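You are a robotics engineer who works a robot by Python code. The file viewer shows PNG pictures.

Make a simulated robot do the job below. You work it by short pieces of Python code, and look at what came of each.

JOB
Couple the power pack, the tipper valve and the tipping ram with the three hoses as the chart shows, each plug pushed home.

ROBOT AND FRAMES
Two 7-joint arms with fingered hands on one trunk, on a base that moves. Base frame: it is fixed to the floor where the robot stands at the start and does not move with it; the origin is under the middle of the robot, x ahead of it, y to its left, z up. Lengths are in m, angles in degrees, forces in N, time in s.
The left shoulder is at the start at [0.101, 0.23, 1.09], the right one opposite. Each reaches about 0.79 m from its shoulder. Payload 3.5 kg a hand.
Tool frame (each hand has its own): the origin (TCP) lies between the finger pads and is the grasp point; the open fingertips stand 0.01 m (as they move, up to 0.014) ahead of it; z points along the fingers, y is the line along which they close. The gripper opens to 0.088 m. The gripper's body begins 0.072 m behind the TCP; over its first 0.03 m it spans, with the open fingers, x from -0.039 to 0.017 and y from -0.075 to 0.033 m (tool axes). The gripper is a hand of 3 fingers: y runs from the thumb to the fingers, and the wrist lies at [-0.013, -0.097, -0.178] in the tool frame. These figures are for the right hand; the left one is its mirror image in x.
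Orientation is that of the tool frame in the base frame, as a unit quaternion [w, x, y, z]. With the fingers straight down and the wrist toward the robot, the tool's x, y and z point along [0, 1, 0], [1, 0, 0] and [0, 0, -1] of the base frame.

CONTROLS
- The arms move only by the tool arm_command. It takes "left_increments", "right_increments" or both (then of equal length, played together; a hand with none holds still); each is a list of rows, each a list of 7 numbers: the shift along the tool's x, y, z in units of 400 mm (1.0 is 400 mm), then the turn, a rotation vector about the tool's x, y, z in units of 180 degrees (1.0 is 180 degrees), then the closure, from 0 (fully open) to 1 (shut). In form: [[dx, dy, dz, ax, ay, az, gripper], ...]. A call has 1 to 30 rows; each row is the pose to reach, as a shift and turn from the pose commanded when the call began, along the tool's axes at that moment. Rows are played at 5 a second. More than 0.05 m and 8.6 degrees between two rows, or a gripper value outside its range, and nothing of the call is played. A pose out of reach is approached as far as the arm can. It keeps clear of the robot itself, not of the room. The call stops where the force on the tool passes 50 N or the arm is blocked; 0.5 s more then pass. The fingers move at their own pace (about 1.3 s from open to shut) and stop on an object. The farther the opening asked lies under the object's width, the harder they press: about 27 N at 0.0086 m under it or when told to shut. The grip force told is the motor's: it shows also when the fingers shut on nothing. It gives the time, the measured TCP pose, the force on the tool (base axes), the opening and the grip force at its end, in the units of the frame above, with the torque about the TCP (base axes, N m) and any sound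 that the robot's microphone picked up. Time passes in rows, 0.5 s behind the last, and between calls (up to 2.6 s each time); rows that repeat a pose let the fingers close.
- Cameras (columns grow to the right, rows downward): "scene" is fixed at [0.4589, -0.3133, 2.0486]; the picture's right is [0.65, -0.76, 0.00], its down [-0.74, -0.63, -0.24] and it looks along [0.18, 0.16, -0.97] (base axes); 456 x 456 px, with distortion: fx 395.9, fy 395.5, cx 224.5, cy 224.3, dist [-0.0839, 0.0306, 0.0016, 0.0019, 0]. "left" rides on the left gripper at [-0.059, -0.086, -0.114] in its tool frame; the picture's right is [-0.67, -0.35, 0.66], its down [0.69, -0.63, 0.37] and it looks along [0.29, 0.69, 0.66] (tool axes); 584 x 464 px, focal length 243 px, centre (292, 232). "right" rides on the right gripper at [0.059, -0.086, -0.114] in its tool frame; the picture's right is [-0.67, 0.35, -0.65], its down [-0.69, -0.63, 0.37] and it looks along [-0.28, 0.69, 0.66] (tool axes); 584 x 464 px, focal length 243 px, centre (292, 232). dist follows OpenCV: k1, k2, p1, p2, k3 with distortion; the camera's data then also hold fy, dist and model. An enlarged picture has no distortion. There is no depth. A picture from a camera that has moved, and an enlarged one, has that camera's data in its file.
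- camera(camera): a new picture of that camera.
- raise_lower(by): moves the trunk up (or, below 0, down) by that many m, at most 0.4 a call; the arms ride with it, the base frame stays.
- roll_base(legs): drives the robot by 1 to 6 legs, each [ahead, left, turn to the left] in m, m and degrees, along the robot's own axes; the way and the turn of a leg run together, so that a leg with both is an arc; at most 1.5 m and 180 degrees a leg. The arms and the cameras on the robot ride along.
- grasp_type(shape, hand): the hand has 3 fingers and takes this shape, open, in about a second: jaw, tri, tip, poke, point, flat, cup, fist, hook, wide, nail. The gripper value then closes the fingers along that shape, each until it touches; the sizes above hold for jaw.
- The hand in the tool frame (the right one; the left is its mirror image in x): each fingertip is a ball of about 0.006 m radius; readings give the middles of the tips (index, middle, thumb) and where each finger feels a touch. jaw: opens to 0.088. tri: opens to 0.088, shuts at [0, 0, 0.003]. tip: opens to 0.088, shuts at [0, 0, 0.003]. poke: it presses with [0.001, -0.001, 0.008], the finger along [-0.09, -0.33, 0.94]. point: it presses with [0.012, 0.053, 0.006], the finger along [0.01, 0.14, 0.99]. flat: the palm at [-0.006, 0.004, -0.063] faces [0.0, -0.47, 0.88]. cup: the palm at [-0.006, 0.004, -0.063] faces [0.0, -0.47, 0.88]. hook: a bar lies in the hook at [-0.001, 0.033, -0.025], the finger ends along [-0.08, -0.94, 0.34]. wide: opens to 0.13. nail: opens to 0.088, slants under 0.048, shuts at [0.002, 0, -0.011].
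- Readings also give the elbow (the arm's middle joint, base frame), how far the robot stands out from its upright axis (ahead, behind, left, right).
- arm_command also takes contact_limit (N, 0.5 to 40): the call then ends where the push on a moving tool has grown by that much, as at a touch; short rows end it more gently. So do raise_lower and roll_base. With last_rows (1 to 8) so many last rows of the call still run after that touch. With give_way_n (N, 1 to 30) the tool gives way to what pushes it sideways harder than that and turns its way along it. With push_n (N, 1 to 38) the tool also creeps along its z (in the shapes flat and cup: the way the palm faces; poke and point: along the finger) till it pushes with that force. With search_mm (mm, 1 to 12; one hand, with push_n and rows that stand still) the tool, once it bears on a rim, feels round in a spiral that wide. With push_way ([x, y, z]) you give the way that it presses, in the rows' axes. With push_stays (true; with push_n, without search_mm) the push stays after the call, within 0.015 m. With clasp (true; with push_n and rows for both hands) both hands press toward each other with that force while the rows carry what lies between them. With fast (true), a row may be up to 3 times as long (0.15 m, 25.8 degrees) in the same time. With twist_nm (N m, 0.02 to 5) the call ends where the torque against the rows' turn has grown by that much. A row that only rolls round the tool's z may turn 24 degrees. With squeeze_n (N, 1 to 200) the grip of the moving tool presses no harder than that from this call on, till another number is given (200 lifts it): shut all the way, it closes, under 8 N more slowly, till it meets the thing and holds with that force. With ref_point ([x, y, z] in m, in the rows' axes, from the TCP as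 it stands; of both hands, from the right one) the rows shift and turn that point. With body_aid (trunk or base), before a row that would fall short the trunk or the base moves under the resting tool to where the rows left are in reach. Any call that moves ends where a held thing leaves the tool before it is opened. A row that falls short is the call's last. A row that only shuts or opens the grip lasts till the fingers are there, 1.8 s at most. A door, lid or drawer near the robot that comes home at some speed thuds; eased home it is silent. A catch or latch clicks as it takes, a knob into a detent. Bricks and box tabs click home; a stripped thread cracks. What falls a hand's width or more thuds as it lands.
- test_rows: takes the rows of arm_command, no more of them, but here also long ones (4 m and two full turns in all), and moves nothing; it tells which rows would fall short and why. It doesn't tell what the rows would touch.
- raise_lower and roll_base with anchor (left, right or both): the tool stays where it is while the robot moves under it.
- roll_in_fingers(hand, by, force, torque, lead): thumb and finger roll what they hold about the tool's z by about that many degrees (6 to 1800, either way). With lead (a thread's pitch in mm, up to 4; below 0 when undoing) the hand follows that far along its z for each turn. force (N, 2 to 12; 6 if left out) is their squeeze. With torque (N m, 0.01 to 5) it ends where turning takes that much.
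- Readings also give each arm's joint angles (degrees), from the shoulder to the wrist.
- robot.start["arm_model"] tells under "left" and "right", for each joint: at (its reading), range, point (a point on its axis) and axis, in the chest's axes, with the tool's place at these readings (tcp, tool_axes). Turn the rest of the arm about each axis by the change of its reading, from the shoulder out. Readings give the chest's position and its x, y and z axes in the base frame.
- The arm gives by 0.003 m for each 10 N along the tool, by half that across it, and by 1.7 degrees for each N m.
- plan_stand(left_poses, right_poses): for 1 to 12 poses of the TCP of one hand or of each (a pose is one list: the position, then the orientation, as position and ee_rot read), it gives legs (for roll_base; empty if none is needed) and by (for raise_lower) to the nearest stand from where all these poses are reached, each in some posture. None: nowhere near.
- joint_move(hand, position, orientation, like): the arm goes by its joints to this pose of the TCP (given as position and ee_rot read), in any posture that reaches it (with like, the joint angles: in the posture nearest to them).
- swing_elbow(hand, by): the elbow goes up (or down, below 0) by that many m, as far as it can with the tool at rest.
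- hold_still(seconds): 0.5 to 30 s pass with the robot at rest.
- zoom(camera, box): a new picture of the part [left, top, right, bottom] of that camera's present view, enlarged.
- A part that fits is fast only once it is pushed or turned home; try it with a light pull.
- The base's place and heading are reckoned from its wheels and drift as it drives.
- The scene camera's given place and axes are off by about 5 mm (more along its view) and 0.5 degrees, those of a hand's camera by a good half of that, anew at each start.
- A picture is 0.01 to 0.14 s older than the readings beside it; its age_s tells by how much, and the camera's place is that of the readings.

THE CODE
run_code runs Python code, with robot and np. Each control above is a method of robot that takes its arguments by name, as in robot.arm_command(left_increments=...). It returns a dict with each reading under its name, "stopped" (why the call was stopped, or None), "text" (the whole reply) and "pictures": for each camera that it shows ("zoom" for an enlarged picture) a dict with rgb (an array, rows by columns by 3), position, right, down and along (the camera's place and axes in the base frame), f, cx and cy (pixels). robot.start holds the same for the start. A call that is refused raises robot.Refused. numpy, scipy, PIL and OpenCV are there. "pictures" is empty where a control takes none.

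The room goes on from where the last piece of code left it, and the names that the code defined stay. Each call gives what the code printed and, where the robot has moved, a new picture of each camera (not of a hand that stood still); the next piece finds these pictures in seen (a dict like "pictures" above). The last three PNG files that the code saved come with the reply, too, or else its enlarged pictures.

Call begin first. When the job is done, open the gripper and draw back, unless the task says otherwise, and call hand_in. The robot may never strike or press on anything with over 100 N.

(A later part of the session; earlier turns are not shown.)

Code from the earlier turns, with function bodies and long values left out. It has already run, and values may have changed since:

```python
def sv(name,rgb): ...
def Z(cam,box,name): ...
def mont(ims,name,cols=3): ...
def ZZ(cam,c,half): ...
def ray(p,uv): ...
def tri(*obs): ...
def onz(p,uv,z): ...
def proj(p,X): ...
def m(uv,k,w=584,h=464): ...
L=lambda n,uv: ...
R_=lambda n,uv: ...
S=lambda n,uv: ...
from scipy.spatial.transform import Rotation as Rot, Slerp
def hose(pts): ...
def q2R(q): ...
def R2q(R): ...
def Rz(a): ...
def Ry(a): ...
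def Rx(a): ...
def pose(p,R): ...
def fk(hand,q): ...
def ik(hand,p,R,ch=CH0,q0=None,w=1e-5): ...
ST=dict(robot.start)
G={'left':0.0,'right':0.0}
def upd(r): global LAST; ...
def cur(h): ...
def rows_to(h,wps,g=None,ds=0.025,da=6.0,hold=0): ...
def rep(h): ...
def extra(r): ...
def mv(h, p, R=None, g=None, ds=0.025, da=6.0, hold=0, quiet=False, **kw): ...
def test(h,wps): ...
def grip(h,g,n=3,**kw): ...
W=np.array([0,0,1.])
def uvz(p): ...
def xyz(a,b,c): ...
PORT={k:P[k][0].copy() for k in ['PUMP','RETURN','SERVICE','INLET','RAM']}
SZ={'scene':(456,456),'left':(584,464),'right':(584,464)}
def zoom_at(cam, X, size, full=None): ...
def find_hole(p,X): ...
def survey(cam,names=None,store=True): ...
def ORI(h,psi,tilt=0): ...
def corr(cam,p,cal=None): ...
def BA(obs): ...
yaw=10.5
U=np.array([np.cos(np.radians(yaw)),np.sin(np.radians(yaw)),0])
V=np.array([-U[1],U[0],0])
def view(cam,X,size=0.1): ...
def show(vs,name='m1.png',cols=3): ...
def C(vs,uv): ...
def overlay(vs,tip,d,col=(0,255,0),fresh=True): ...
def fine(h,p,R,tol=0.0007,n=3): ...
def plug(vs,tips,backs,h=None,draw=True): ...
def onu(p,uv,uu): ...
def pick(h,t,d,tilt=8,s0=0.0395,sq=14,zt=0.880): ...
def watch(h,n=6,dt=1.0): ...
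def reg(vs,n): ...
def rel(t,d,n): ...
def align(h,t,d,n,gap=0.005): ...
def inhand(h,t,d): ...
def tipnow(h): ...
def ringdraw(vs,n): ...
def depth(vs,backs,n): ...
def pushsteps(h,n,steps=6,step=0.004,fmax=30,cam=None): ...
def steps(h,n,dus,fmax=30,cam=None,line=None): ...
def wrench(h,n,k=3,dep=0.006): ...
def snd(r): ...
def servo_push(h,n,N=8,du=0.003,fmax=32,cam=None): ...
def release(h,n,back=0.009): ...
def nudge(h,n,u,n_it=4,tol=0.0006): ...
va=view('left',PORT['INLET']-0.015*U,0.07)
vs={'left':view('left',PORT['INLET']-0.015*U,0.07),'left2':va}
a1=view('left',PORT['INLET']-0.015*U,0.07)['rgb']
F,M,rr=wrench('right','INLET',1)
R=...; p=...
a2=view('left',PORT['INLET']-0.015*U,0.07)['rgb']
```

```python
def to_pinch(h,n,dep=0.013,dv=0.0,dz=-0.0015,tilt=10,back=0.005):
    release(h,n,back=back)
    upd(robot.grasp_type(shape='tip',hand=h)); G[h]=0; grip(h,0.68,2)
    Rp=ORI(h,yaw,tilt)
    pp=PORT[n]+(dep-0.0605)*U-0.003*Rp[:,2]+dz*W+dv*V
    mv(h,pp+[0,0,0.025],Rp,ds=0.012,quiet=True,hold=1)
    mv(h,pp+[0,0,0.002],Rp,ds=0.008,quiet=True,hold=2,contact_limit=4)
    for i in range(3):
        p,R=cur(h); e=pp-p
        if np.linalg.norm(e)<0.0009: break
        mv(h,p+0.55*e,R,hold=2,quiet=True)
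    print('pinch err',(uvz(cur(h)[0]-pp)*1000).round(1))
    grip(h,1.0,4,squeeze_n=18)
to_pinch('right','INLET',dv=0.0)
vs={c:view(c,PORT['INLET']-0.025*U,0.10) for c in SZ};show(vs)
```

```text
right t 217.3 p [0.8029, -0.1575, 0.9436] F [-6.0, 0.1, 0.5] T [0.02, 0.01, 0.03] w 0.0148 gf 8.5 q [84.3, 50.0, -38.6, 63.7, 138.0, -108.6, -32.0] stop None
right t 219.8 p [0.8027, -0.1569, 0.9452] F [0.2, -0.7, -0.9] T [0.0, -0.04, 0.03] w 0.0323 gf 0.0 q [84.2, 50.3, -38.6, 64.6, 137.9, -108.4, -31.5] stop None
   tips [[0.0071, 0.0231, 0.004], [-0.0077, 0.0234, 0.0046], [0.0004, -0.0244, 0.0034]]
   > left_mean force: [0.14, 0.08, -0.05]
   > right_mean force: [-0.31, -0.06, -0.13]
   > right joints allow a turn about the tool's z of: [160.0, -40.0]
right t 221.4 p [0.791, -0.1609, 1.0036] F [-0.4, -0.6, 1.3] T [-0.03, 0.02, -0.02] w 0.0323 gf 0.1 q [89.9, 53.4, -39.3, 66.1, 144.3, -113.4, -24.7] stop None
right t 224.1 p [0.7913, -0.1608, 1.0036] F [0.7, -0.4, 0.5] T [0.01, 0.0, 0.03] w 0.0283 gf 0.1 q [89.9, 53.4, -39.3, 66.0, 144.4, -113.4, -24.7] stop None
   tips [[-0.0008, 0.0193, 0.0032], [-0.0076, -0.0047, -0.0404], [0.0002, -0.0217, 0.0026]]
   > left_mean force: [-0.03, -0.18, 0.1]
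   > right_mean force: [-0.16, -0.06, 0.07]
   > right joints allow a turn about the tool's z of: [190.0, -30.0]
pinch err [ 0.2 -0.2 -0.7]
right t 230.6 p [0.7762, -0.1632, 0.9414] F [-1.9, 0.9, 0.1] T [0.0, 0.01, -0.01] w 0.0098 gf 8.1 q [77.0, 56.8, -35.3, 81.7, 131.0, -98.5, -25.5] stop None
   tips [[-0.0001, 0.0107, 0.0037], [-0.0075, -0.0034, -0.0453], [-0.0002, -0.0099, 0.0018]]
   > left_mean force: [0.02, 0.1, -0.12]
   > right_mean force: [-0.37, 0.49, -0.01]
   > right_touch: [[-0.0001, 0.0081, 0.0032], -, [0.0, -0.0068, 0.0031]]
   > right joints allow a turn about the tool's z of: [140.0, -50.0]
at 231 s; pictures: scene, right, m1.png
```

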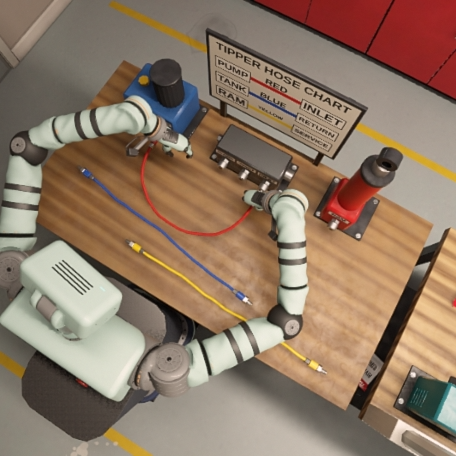

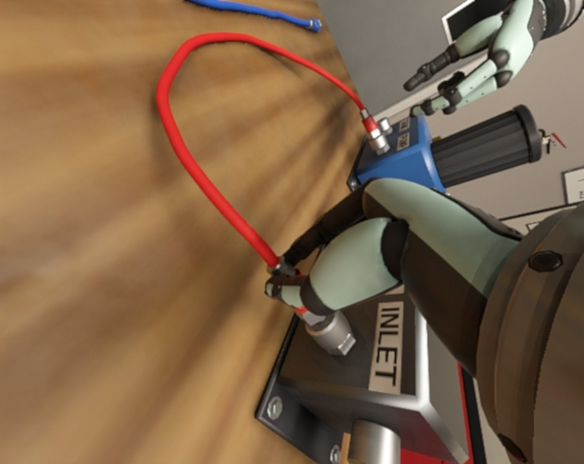

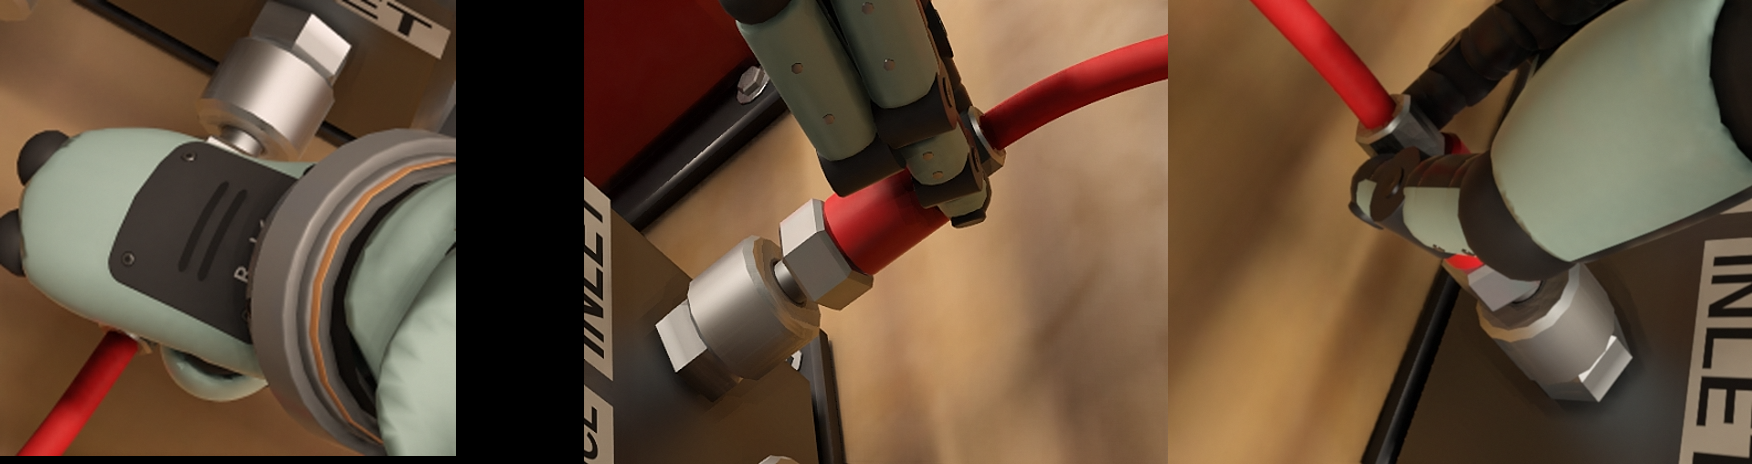

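```python
servo_push('right','INLET',9,du=0.003,fmax=36)
```

```text
0 tcp [-46.8   0.4   1.5] F [-10.2   0.9   0.1] M [-0.03  0.06  0.01] w 0.0087
1 tcp [-46.2   1.8   1.8] F [-16.4   2.1  -1.4] M [-0.04 -0.06  0.03] w 0.0087
2 tcp [-44.8   1.6   3.1] F [-24.3   3.4  -0.3] M [0.01 0.   0.04] w 0.0089
3 tcp [-44.7   2.4   3. ] F [-31.2   2.4  -0.3] M [-0.01 -0.06  0.17] w 0.009
   SOUND ['heard: snap']
4 tcp [-39.7   2.4   1.2] F [-22.4   3.1   0.3] M [0.02 0.02 0.1 ] w 0.0089
at 240 s; pictures: scene, right, m1.png
```

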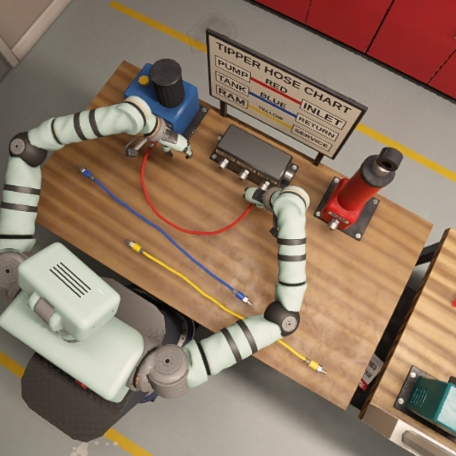

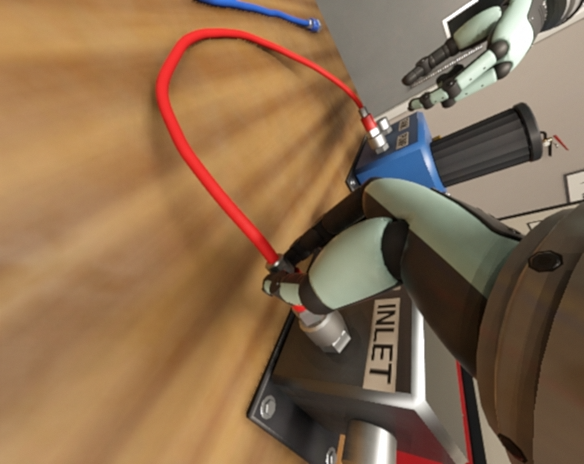

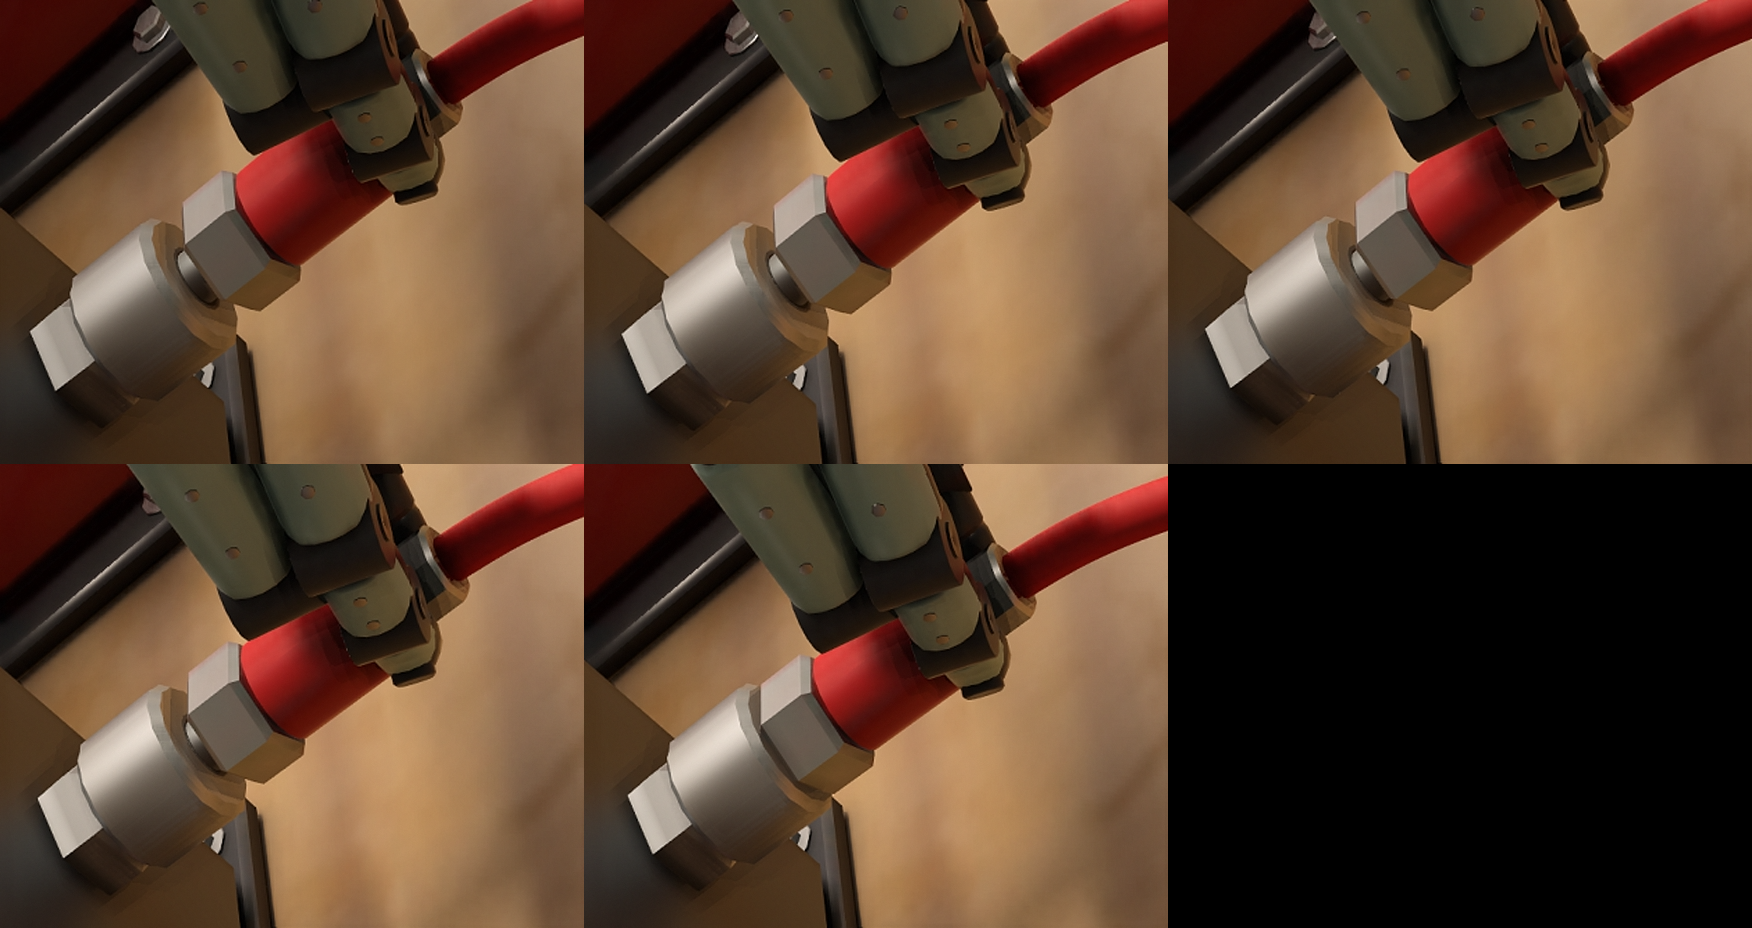

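```python
release('right','INLET',back=0.008)
v1=view('left',PORT['INLET']-0.02*U,0.08)
mv('left',xyz(0.66,0.04,1.04),ORI('left',55,5),quiet=True)
mv('left',xyz(0.57,0.17,1.0),ORI('left',96,8),hold=1)
upd(robot.grasp_type(shape='tri',hand='left')); G['left']=0; grip('left',0.5,2)
mv('right',xyz(0.62,-0.16,1.03),ORI('right',-5,0),hold=1)
Xc=xyz(0.572,0.212,0.891)
vs={c:view(c,Xc,0.13) for c in SZ};vs['x']=v1;show(vs)
```

```text
right t 241.4 p [0.7813, -0.1634, 0.941] F [0.7, 1.9, -0.1] T [-0.01, -0.01, 0.01] w 0.0112 gf 3.8 q [77.5, 56.1, -35.5, 80.1, 131.2, -99.1, -26.2] stop None
right t 243.1 p [0.781, -0.1646, 0.9411] F [0.3, -0.4, -0.2] T [-0.01, 0.03, 0.01] w 0.0327 gf 0.0 q [77.5, 56.2, -35.5, 80.2, 131.2, -99.1, -26.2] stop None
   tips [[0.0005, 0.0219, 0.0023], [-0.0076, -0.0035, -0.0405], [-0.0005, -0.0233, 0.0028]]
   > left_mean force: [-0.01, 0.12, -0.03]
   > right_mean force: [0.28, 0.37, -0.26]
   > right joints allow a turn about the tool's z of: [150.0, -50.0]
right t 244.7 p [0.7651, -0.166, 1.0011] F [0.2, 0.2, -0.5] T [-0.01, 0.02, 0.02] w 0.0327 gf 0.0 q [83.7, 59.8, -36.1, 82.0, 137.9, -103.7, -19.6] stop None
left t 248.2 p [0.5276, 0.2726, 1.001] F [-0.1, -0.4, -0.2] T [-0.01, -0.03, 0.0] w 0.0354 gf 0.1 q [115.9, 105.1, -80.0, 140.3, 107.3, -89.6, 84.3] stop None
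   err mm [-1.9  1.6  1. ] deg [ 0.   0.5 -0.4]
   > left joints allow a turn about the tool's z of: [90.0, -80.0]
left t 251.2 p [0.5283, 0.2737, 0.9998] F [-0.2, -0.4, -0.3] T [-0.01, 0.01, 0.04] w 0.0445 gf 0.1 q [115.8, 105.0, -80.0, 140.3, 107.3, -89.7, 84.3] stop None
   tips [[-0.0069, 0.0274, 0.003], [0.0065, 0.028, 0.0032], [0.0007, -0.0291, 0.0031]]
   > left_mean force: [-0.05, -0.07, 0.0]
   > right_mean force: [-0.11, -0.11, -0.08]
   > left joints allow a turn about the tool's z of: [90.0, -80.0]
right t 253.9 p [0.6375, -0.0471, 1.031] F [-0.2, -0.1, -0.2] T [0.03, -0.02, 0.0] w 0.0327 gf 0.0 q [94.8, 56.6, -46.0, 106.3, 128.1, -89.9, 24.4] stop None
   err mm [-1.3 -2.8  1. ] deg [ 0.2 -0.   0.1]
   > right joints allow a turn about the tool's z of: [150.0, -50.0]
at 254 s; pictures: scene, right, left, m1.png
```

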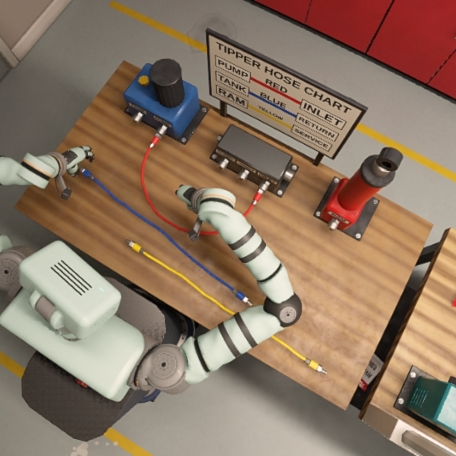

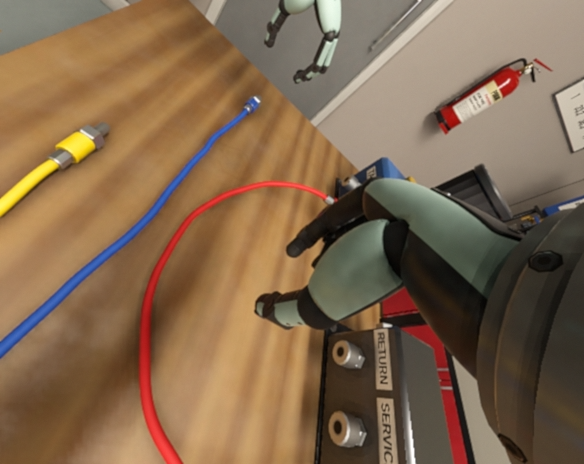

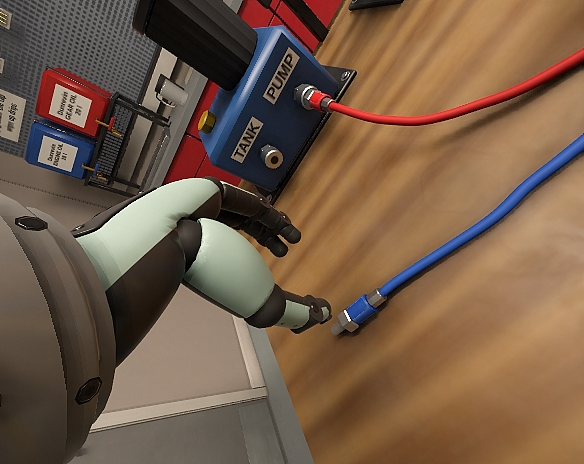

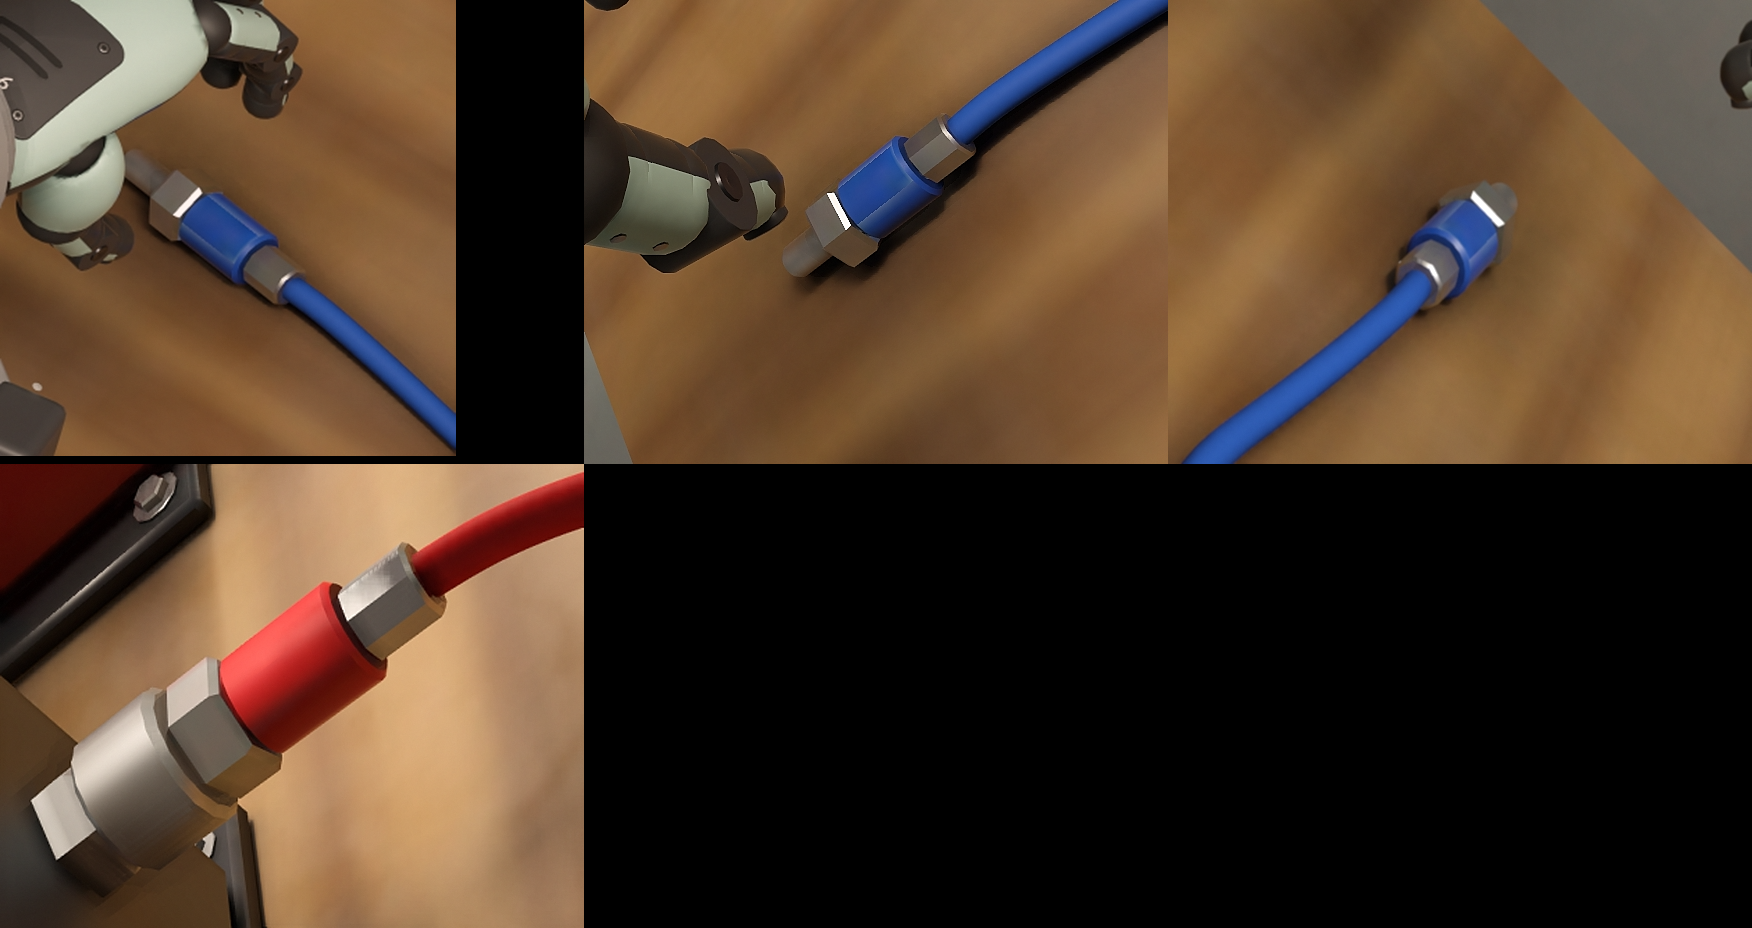

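```python
del vs['x']
PROF=[(0,0.0033),(0.002,0.0048),(0.0185,0.0048),(0.0185,0.0112),(0.0285,0.0112),(0.0285,0.0094),(0.0535,0.0094),(0.0535,0.0068),(0.0685,0.0068)]
def lying(vs,tips,backs,z=0.8915):
    b,e=tri(*[C(vs,x) for x in backs]) if len(backs)>1 else (onz(*C(vs,backs[0]),z),0)
    T=np.array([onz(*C(vs,x),b[2]) for x in tips]); t=T.mean(0); d=(t-b)/np.linalg.norm(t-b)
    print('back',b,e,'tips',T,'len',np.linalg.norm(t-b),'psi',np.degrees(np.arctan2(d[1],d[0])))
    t=b+0.0685*d; overlay(vs,t,d); show(vs,'m2.png'); return t,d
def pick(h,t,d,tilt=8,s0=0.0405,zg=0.8922):
    psi=np.degrees(np.arctan2(d[1],d[0])); gp=t-s0*d; gp[2]=zg; Rg=ORI(h,psi,tilt)
    r=mv(h,gp+[0,0,0.02],Rg,hold=2,ds=0.015)
    r=mv(h,gp+[0,0,0.002],Rg,ds=0.005,contact_limit=3,hold=1,quiet=True)
    for i in range(3):
        p,R=cur(h); e=gp-p
        if np.linalg.norm(e)<0.0009: break
        mv(h,p+0.55*e,R,hold=2,quiet=True,contact_limit=4)
    rep(h);print('pick err',((cur(h)[0]-gp)*1000).round(1))
    return gp,Rg
t,d=lying(vs,[(133,161),(794,265)],[(290,290),(959,134),(1421,283)])
test('left',[(t-0.04*d,ORI('left',np.degrees(np.arctan2(d[1],d[0])),8))])
```

```text
back [0.5274 0.2747 0.8939] [1.0046 1.0474 0.4625] tips [[0.5245 0.341  0.8939]
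 [0.5254 0.3411 0.8939]] len 0.06643129460564895 psi 92.07109630451188
every row is in reach
left fingertips at the last pose, as now bent (base frame): [[0.554, 0.296, 0.891], [0.554, 0.31, 0.893], [0.497, 0.301, 0.892]]
at 254 s; pictures: scene, m2.png
```

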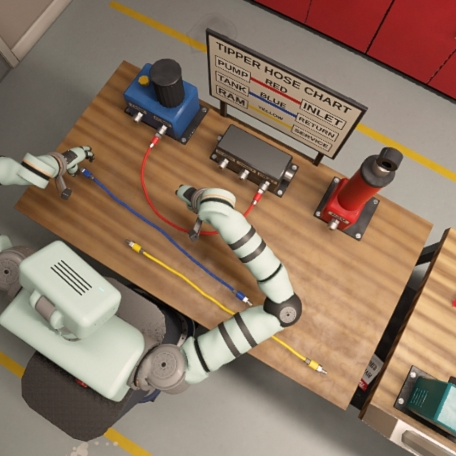

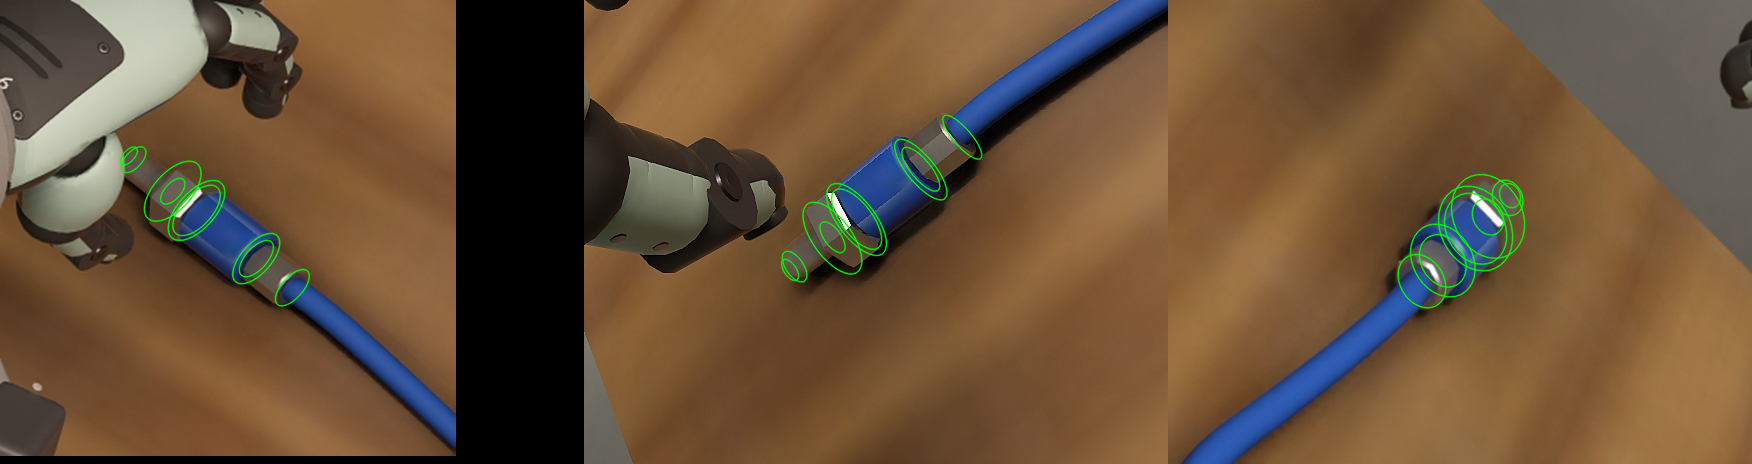

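```python
gp,Rg=pick('left',t,d,zg=0.893)
def close_lift(h):
    grip(h,0.7,2,squeeze_n=14)
    grip(h,1.0,4,squeeze_n=14)
    p,R=cur(h)
    mv(h,p+[0,0,0.012],R,ds=0.004,hold=1)
    watch(h,3,0.7)
close_lift('left')
```

```text
left t 256.0 p [0.5241, 0.3006, 0.9142] F [-0.8, 0.0, 0.9] T [0.0, 0.03, -0.02] w 0.0445 gf 0.0 q [100.7, 109.4, -86.8, 143.5, 81.8, -70.0, 78.1] stop None
   err mm [-2.2 -2.   1.2] deg [ 0.2 -0.1  0.2]
   > left_mean force: [-0.09, -0.36, -0.59]
   > right_mean force: [0.05, -0.24, 0.15]
   > left joints allow a turn about the tool's z of: [110.0, 0.0]
left t 260.0 p [0.528, 0.3033, 0.8948] F [-0.2, 0.0, -0.2] T [0.0, -0.04, -0.03] w 0.0445 gf 0.1 q [97.2, 108.3, -88.3, 142.9, 75.8, -66.8, 79.0] stop None
pick err [1.7 0.7 1.8]
left t 261.5 p [0.528, 0.3034, 0.895] F [0.3, 0.0, 0.0] T [-0.01, 0.02, 0.01] w 0.0242 gf 0.1 q [97.2, 108.3, -88.3, 142.9, 75.8, -66.8, 79.0] stop None
   tips [[-0.0076, 0.0184, 0.0039], [0.0067, 0.0187, 0.0037], [-0.0003, -0.0198, 0.0027]]
   > left_mean force: [0.0, -0.1, -0.07]
   > right_mean force: [0.14, 0.08, 0.31]
   > left joints allow a turn about the tool's z of: [120.0, -10.0]
left t 263.1 p [0.528, 0.3035, 0.8948] F [0.2, -0.9, -0.1] T [-0.02, 0.0, -0.06] w 0.0124 gf 14.1 q [97.2, 108.3, -88.3, 142.9, 75.8, -66.8, 79.0] stop None
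   tips [[-0.0077, 0.0116, 0.0046], [0.0072, 0.0115, 0.0031], [0.0004, -0.0142, 0.0038]]
   > left_mean force: [-0.26, 0.04, 0.02]
   > left_touch: [[-0.0084, 0.0084, 0.0036], [0.0065, 0.0074, 0.0025], [-0.0002, -0.0113, 0.0026]]
   > right_mean force: [0.12, -0.23, 0.05]
   > left joints allow a turn about the tool's z of: [120.0, -10.0]
left t 264.2 p [0.5274, 0.3058, 0.906] F [0.6, -1.4, -1.6] T [-0.02, 0.04, -0.01] w 0.0124 gf 13.8 q [98.6, 109.2, -86.9, 142.7, 79.4, -67.8, 77.2] stop None
   err mm [-0.6  2.3 -0.8] deg [ 0.1 -0.1 -0.1]
   > left_touch: [[-0.008, 0.0084, 0.0038], [0.0068, 0.0077, 0.0025], [0.0002, -0.0108, 0.003]]
   > left joints allow a turn about the tool's z of: [110.0, -10.0]
[[-0.0077, 0.0116, 0.0046], [0.0072, 0.0115, 0.0031], [0.0004, -0.0142, 0.0038]] [[-0.0079, 0.0075, 0.0032], [0.007, 0.0082, 0.0031], [-0.0002, -0.0106, 0.0035]] 0.0123 13.8
[[-0.0077, 0.0116, 0.0046], [0.0072, 0.0115, 0.0031], [0.0004, -0.0142, 0.0038]] [[-0.008, 0.0083, 0.0036], [0.0071, 0.0077, 0.0033], [-0.0001, -0.0107, 0.0028]] 0.0123 14.0
[[-0.0077, 0.0116, 0.0046], [0.0072, 0.0115, 0.0031], [0.0002, -0.0137, 0.0025]] [[-0.0082, 0.0079, 0.0041], [0.0079, 0.0076, 0.0034], [0.0006, -0.0109, 0.0025]] 0.0124 14.1
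at 266 s; pictures: scene, left, m1.png
```

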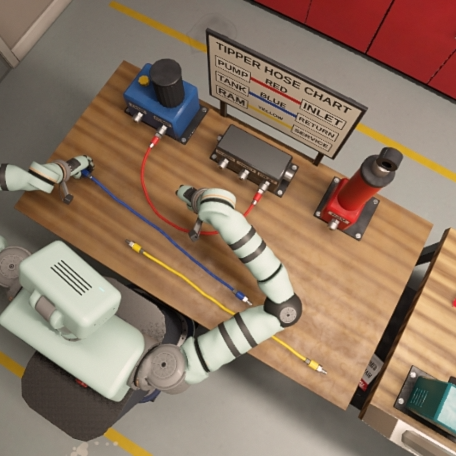

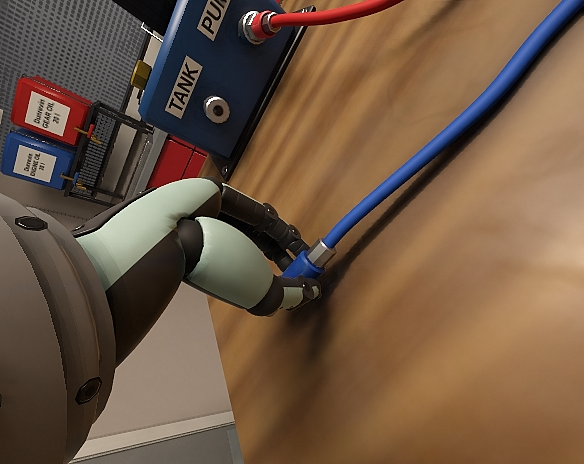

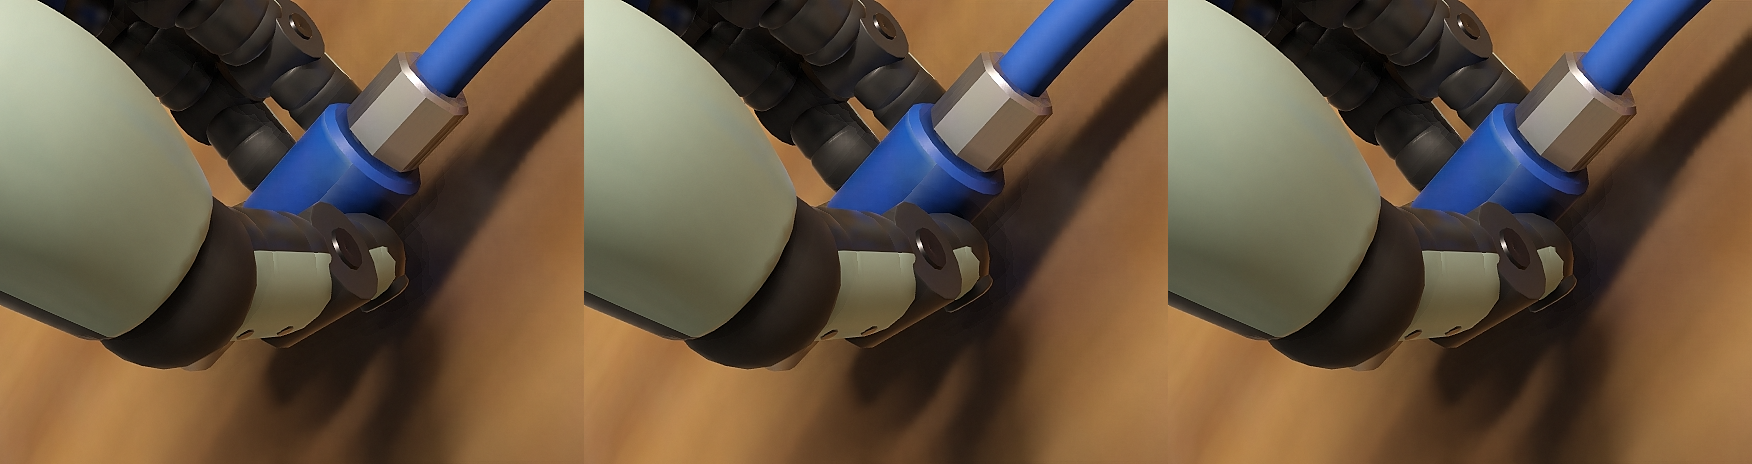

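```python
mv('right',xyz(0.725,-0.15,1.03),ORI('right',-12,0),hold=1)
mv('left',xyz(0.62,0.195,0.925),ORI('left',55,8),ds=0.01,da=4)
mv('left',xyz(0.68,0.165,0.942),ORI('left',20,8),ds=0.01,da=4)
tgt=PORT['TANK']-(0.02+0.041)*U+[0,0,0.002]
mv('left',tgt,ORI('left',yaw,8),ds=0.01,da=4,hold=2)
vs={c:view(c,PORT['TANK']-0.035*U,0.125) for c in SZ};show(vs);print(ST['left_fingertips'])
```

```text
right t 267.9 p [0.7404, -0.0131, 1.0289] F [0.1, 0.3, -0.5] T [0.0, 0.0, 0.01] w 0.0327 gf 0.1 q [99.5, 44.8, -49.4, 78.8, 123.3, -92.3, 15.5] stop None
   err mm [ 0.2  2.3 -1.1] deg [-0.1 -0.1 -0.2]
   > left_touch: [[-0.0073, 0.0092, 0.0036], [0.0074, 0.0078, 0.0045], [-0.0005, -0.0103, 0.0015]]
   > right joints allow a turn about the tool's z of: [140.0, -60.0]
left t 270.5 p [0.574, 0.306, 0.9255] F [-0.1, 0.3, -0.9] T [0.01, 0.02, 0.03] w 0.0124 gf 13.9 q [98.1, 106.2, -84.9, 124.2, 111.8, -48.3, 5.2] stop None
   err mm [-0.1  1.3  0.5] deg [-0.1  0.2  0. ]
   > left_touch: [[-0.0078, 0.0096, 0.004], [0.0067, 0.0086, 0.0048], [-0.0002, -0.0096, 0.0019]]
   > left joints allow a turn about the tool's z of: [80.0, -100.0]
left t 272.8 p [0.6375, 0.284, 0.944] F [0.3, -0.3, -0.6] T [0.0, 0.0, 0.03] w 0.0126 gf 14.5 q [96.2, 88.8, -77.8, 98.6, 147.3, -67.8, -41.3] stop None
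   err mm [-1.  -2.2  2. ] deg [ 0.2 -0.5  0.1]
   > left_touch: [[-0.0084, 0.0077, 0.0025], [0.0072, 0.0077, 0.0045], [0.0, -0.0112, 0.0025]]
   > left joints allow a turn about the tool's z of: [40.0, -140.0]
left t 274.5 p [0.6847, 0.2775, 0.9432] F [0.6, -1.3, -0.4] T [-0.02, 0.03, 0.03] w 0.0133 gf 13.6 q [97.0, 76.6, -77.4, 81.4, 155.3, -79.6, -50.1] stop None
   err mm [ 2.8  1.2 -1.2] deg [-0.3  0.3 -0.2]
   > left_mean force: [0.41, -0.66, -0.51]
   > left_touch: [[-0.0082, 0.0078, 0.0028], [0.0055, 0.009, 0.0026], [-0.0006, -0.0111, 0.0025]]
   > right_mean force: [0.45, -0.21, 0.14]
   > left joints allow a turn about the tool's z of: [30.0, -190.0]
[[-0.0077, 0.0116, 0.0046], [0.0071, 0.0112, 0.0025], [-0.0011, -0.0151, 0.0016]]
at 275 s; pictures: scene, right, left, m1.png
```

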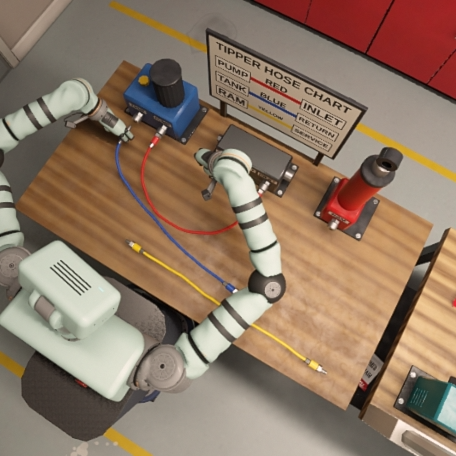

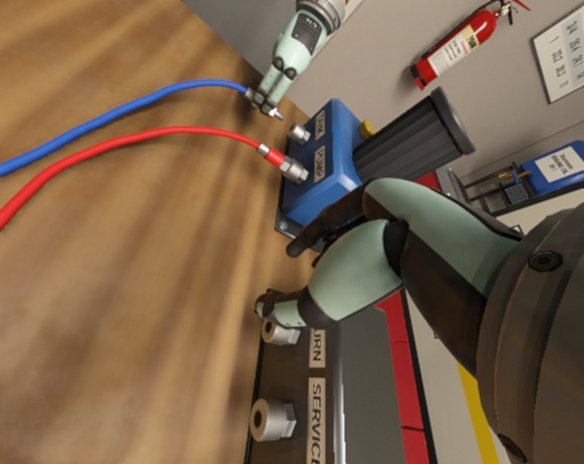

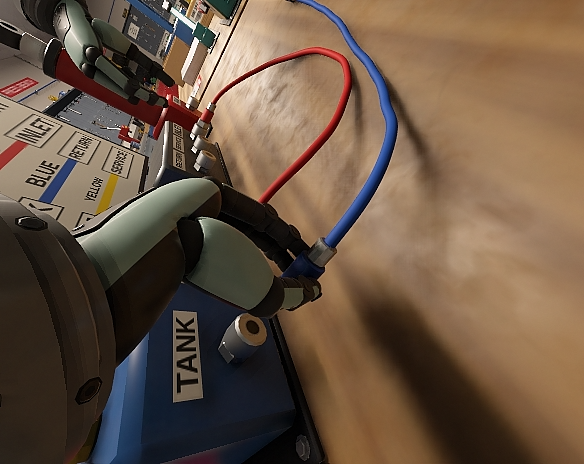

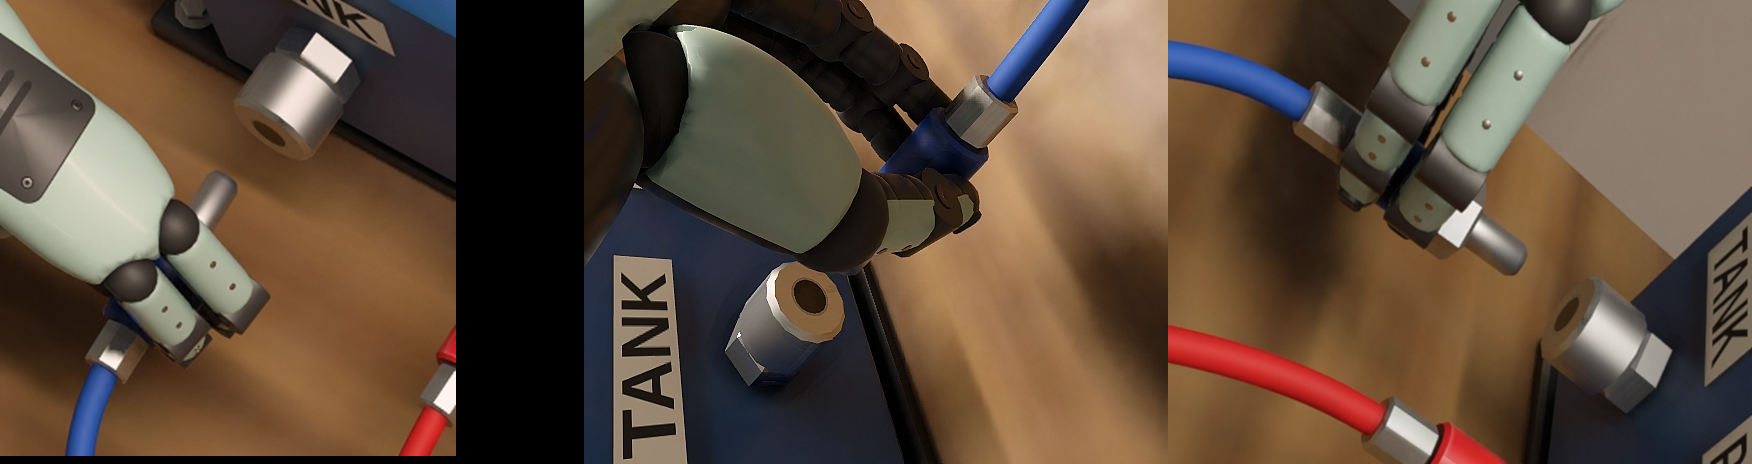

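```python
def align2(h,t,d,n,gap=0.005):
    inhand(h,t,d)
    p,R=cur(h); ax=np.cross(d,U); dR=Rot.from_rotvec(ax/np.linalg.norm(ax)*np.arcsin(np.linalg.norm(ax))).as_matrix()
    tn=PORT[n]-(gap+0.002)*U; pn=tn-dR@(t-p); mv(h,pn,dR@R,ds=0.005,da=2,hold=2,quiet=True,contact_limit=6)
    nudge(h,n,-gap); rep(h)
reg(vs,'TANK')
t,d=plug(vs,[(226,177),(1520,263)],[(106,368),(999,90),(1307,107)],'left',draw=False);rel(t,d,'TANK')
align2('left',t,d,'TANK')
vs={c:view(c,PORT['TANK']-0.025*U,0.11) for c in SZ};reg(vs,'TANK');overlay(vs,*tipnow('left'));show(vs)
```

```text
scene shift mm [-0.1 -0.1]
left shift mm [ 0.8 -0. ]
right shift mm [1.3 0.4]
tip [0.723  0.2863 0.9441] [0.7631 0.1498 0.9441] [0.1499 0.1499] back [0.6573 0.2718 0.9408] [0.2685 0.4394 0.1891] len 0.0673 yaw 12.5 pitch 2.7
 in hand: tip [ 0.039  -0.0018  0.0044] dir [ 0.9956 -0.0375  0.086 ]
tip rel. to TANK mm (u,v,z) [-18.7   2.4   1.6] yaw err 2.0 pitch 2.7
tip rel. to TANK mm (u,v,z) [-4.6  0.1 -1.2] yaw err 0.3 pitch 0.1
left t 280.2 p [0.6987, 0.279, 0.9422] F [0.3, -1.0, -1.0] T [0.0, 0.01, 0.09] w 0.0127 gf 14.0 q [92.1, 70.2, -67.1, 72.5, 155.0, -91.2, -45.5] stop None
scene shift mm [ 0. -0.]
left no hole
right shift mm [1.2 0. ]
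at 280 s; pictures: scene, left, m1.png
```

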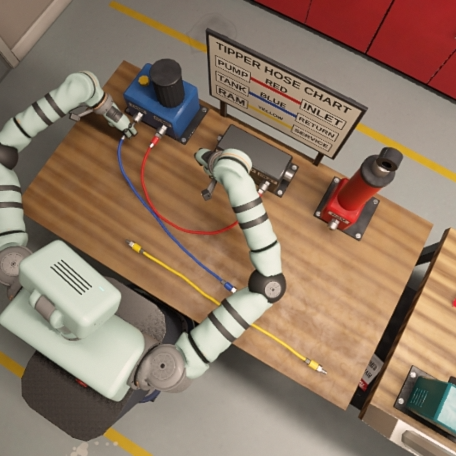

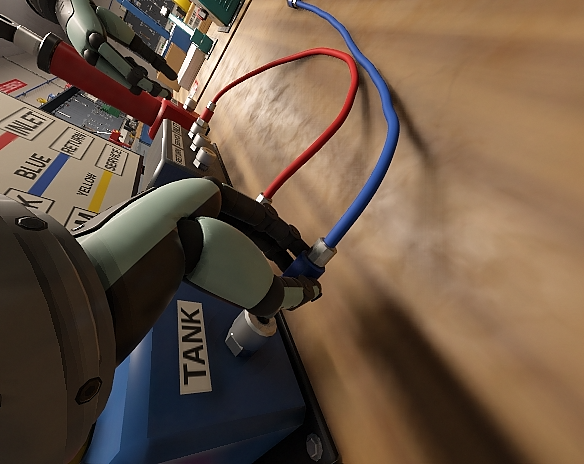

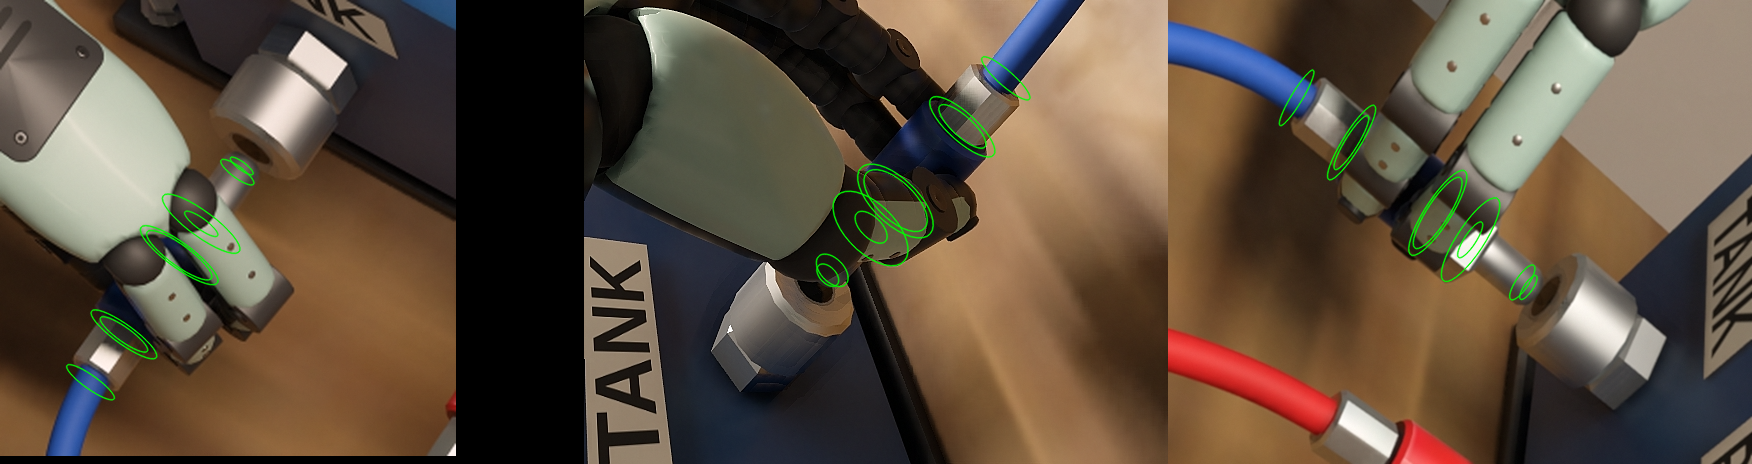

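```python
t,d=plug(vs,[(244,163),(1533,289)],[(95,375),(1001,82),(1305,102)],'left',draw=False);rel(t,d,'TANK');inhand('left',t,d)
def feed(h,n,N=10,fstop=11):
    ims=[];cam='right' if h=='left' else 'left'
    for i in range(N):
        t,d=tipnow(h); e=uvz(PORT[n]-t); p,R=cur(h)
        g_=0.55 if e[0]>-0.005 else 0.25
        r=mv(h,p+0.003*U+g_*(e[1]*V+e[2]*W),R,ds=0.0015,hold=2,quiet=True,contact_limit=10); snd(r)
        F=uvz(np.array(r.get(h+'_mean force',r[h+'_wrist_force']))); t,d=tipnow(h); e=uvz(t-PORT[n])
        print(i,'tip',(e*1000).round(1),'F',F.round(1),ST[h+'_gripper_width'])
        ims.append(view(cam,PORT[n]-0.02*U,0.08)['rgb'])
        if -F[0]>fstop or r['stopped'] or e[0]>0.018 or (-F[0]>5 and e[0]<0.005): break
    mont([ims[0],ims[len(ims)//2],ims[-1]],'m1.png')
feed('left','TANK')
```

```text
tip [0.7381 0.2864 0.9419] [0.778  0.1471 0.9419] [0.0972 0.0972] back [0.6717 0.2742 0.9416] [0.2945 0.446  0.1702] len 0.0676 yaw 10.5 pitch 0.3
 in hand: tip [ 0.0399 -0.0015  0.0038] dir [ 0.9961 -0.0323  0.0826]
tip rel. to TANK mm (u,v,z) [-3.8 -0.3 -0.5] yaw err -0.0 pitch 0.3
0 tip [-1.5 -2.8 -0.8] F [-0.1 -0.5 -0.6] 0.0127
1 tip [ 1.  -0.1  0.9] F [-0.  -0.4 -0.3] 0.0127
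2 tip [3.2 0.3 1.1] F [-1.8  0.3 -0.2] 0.013
3 tip [ 5.6  0.8 -0.6] F [-6.5 -0.8 -0.4] 0.0131
4 tip [ 8.7  1.2 -0.6] F [-9.8 -0.9 -0.6] 0.0131
5 tip [11.  -0.5 -0.8] F [-7.5 -0.1 -0.3] 0.0128
6 tip [11.6 -0.1  0. ] F [-10.4   0.4   0.3] 0.012
7 tip [16.3  0.9  1. ] F [-12.3  -0.2  -0.9] 0.0117
at 290 s; pictures: scene, left, m1.png
```

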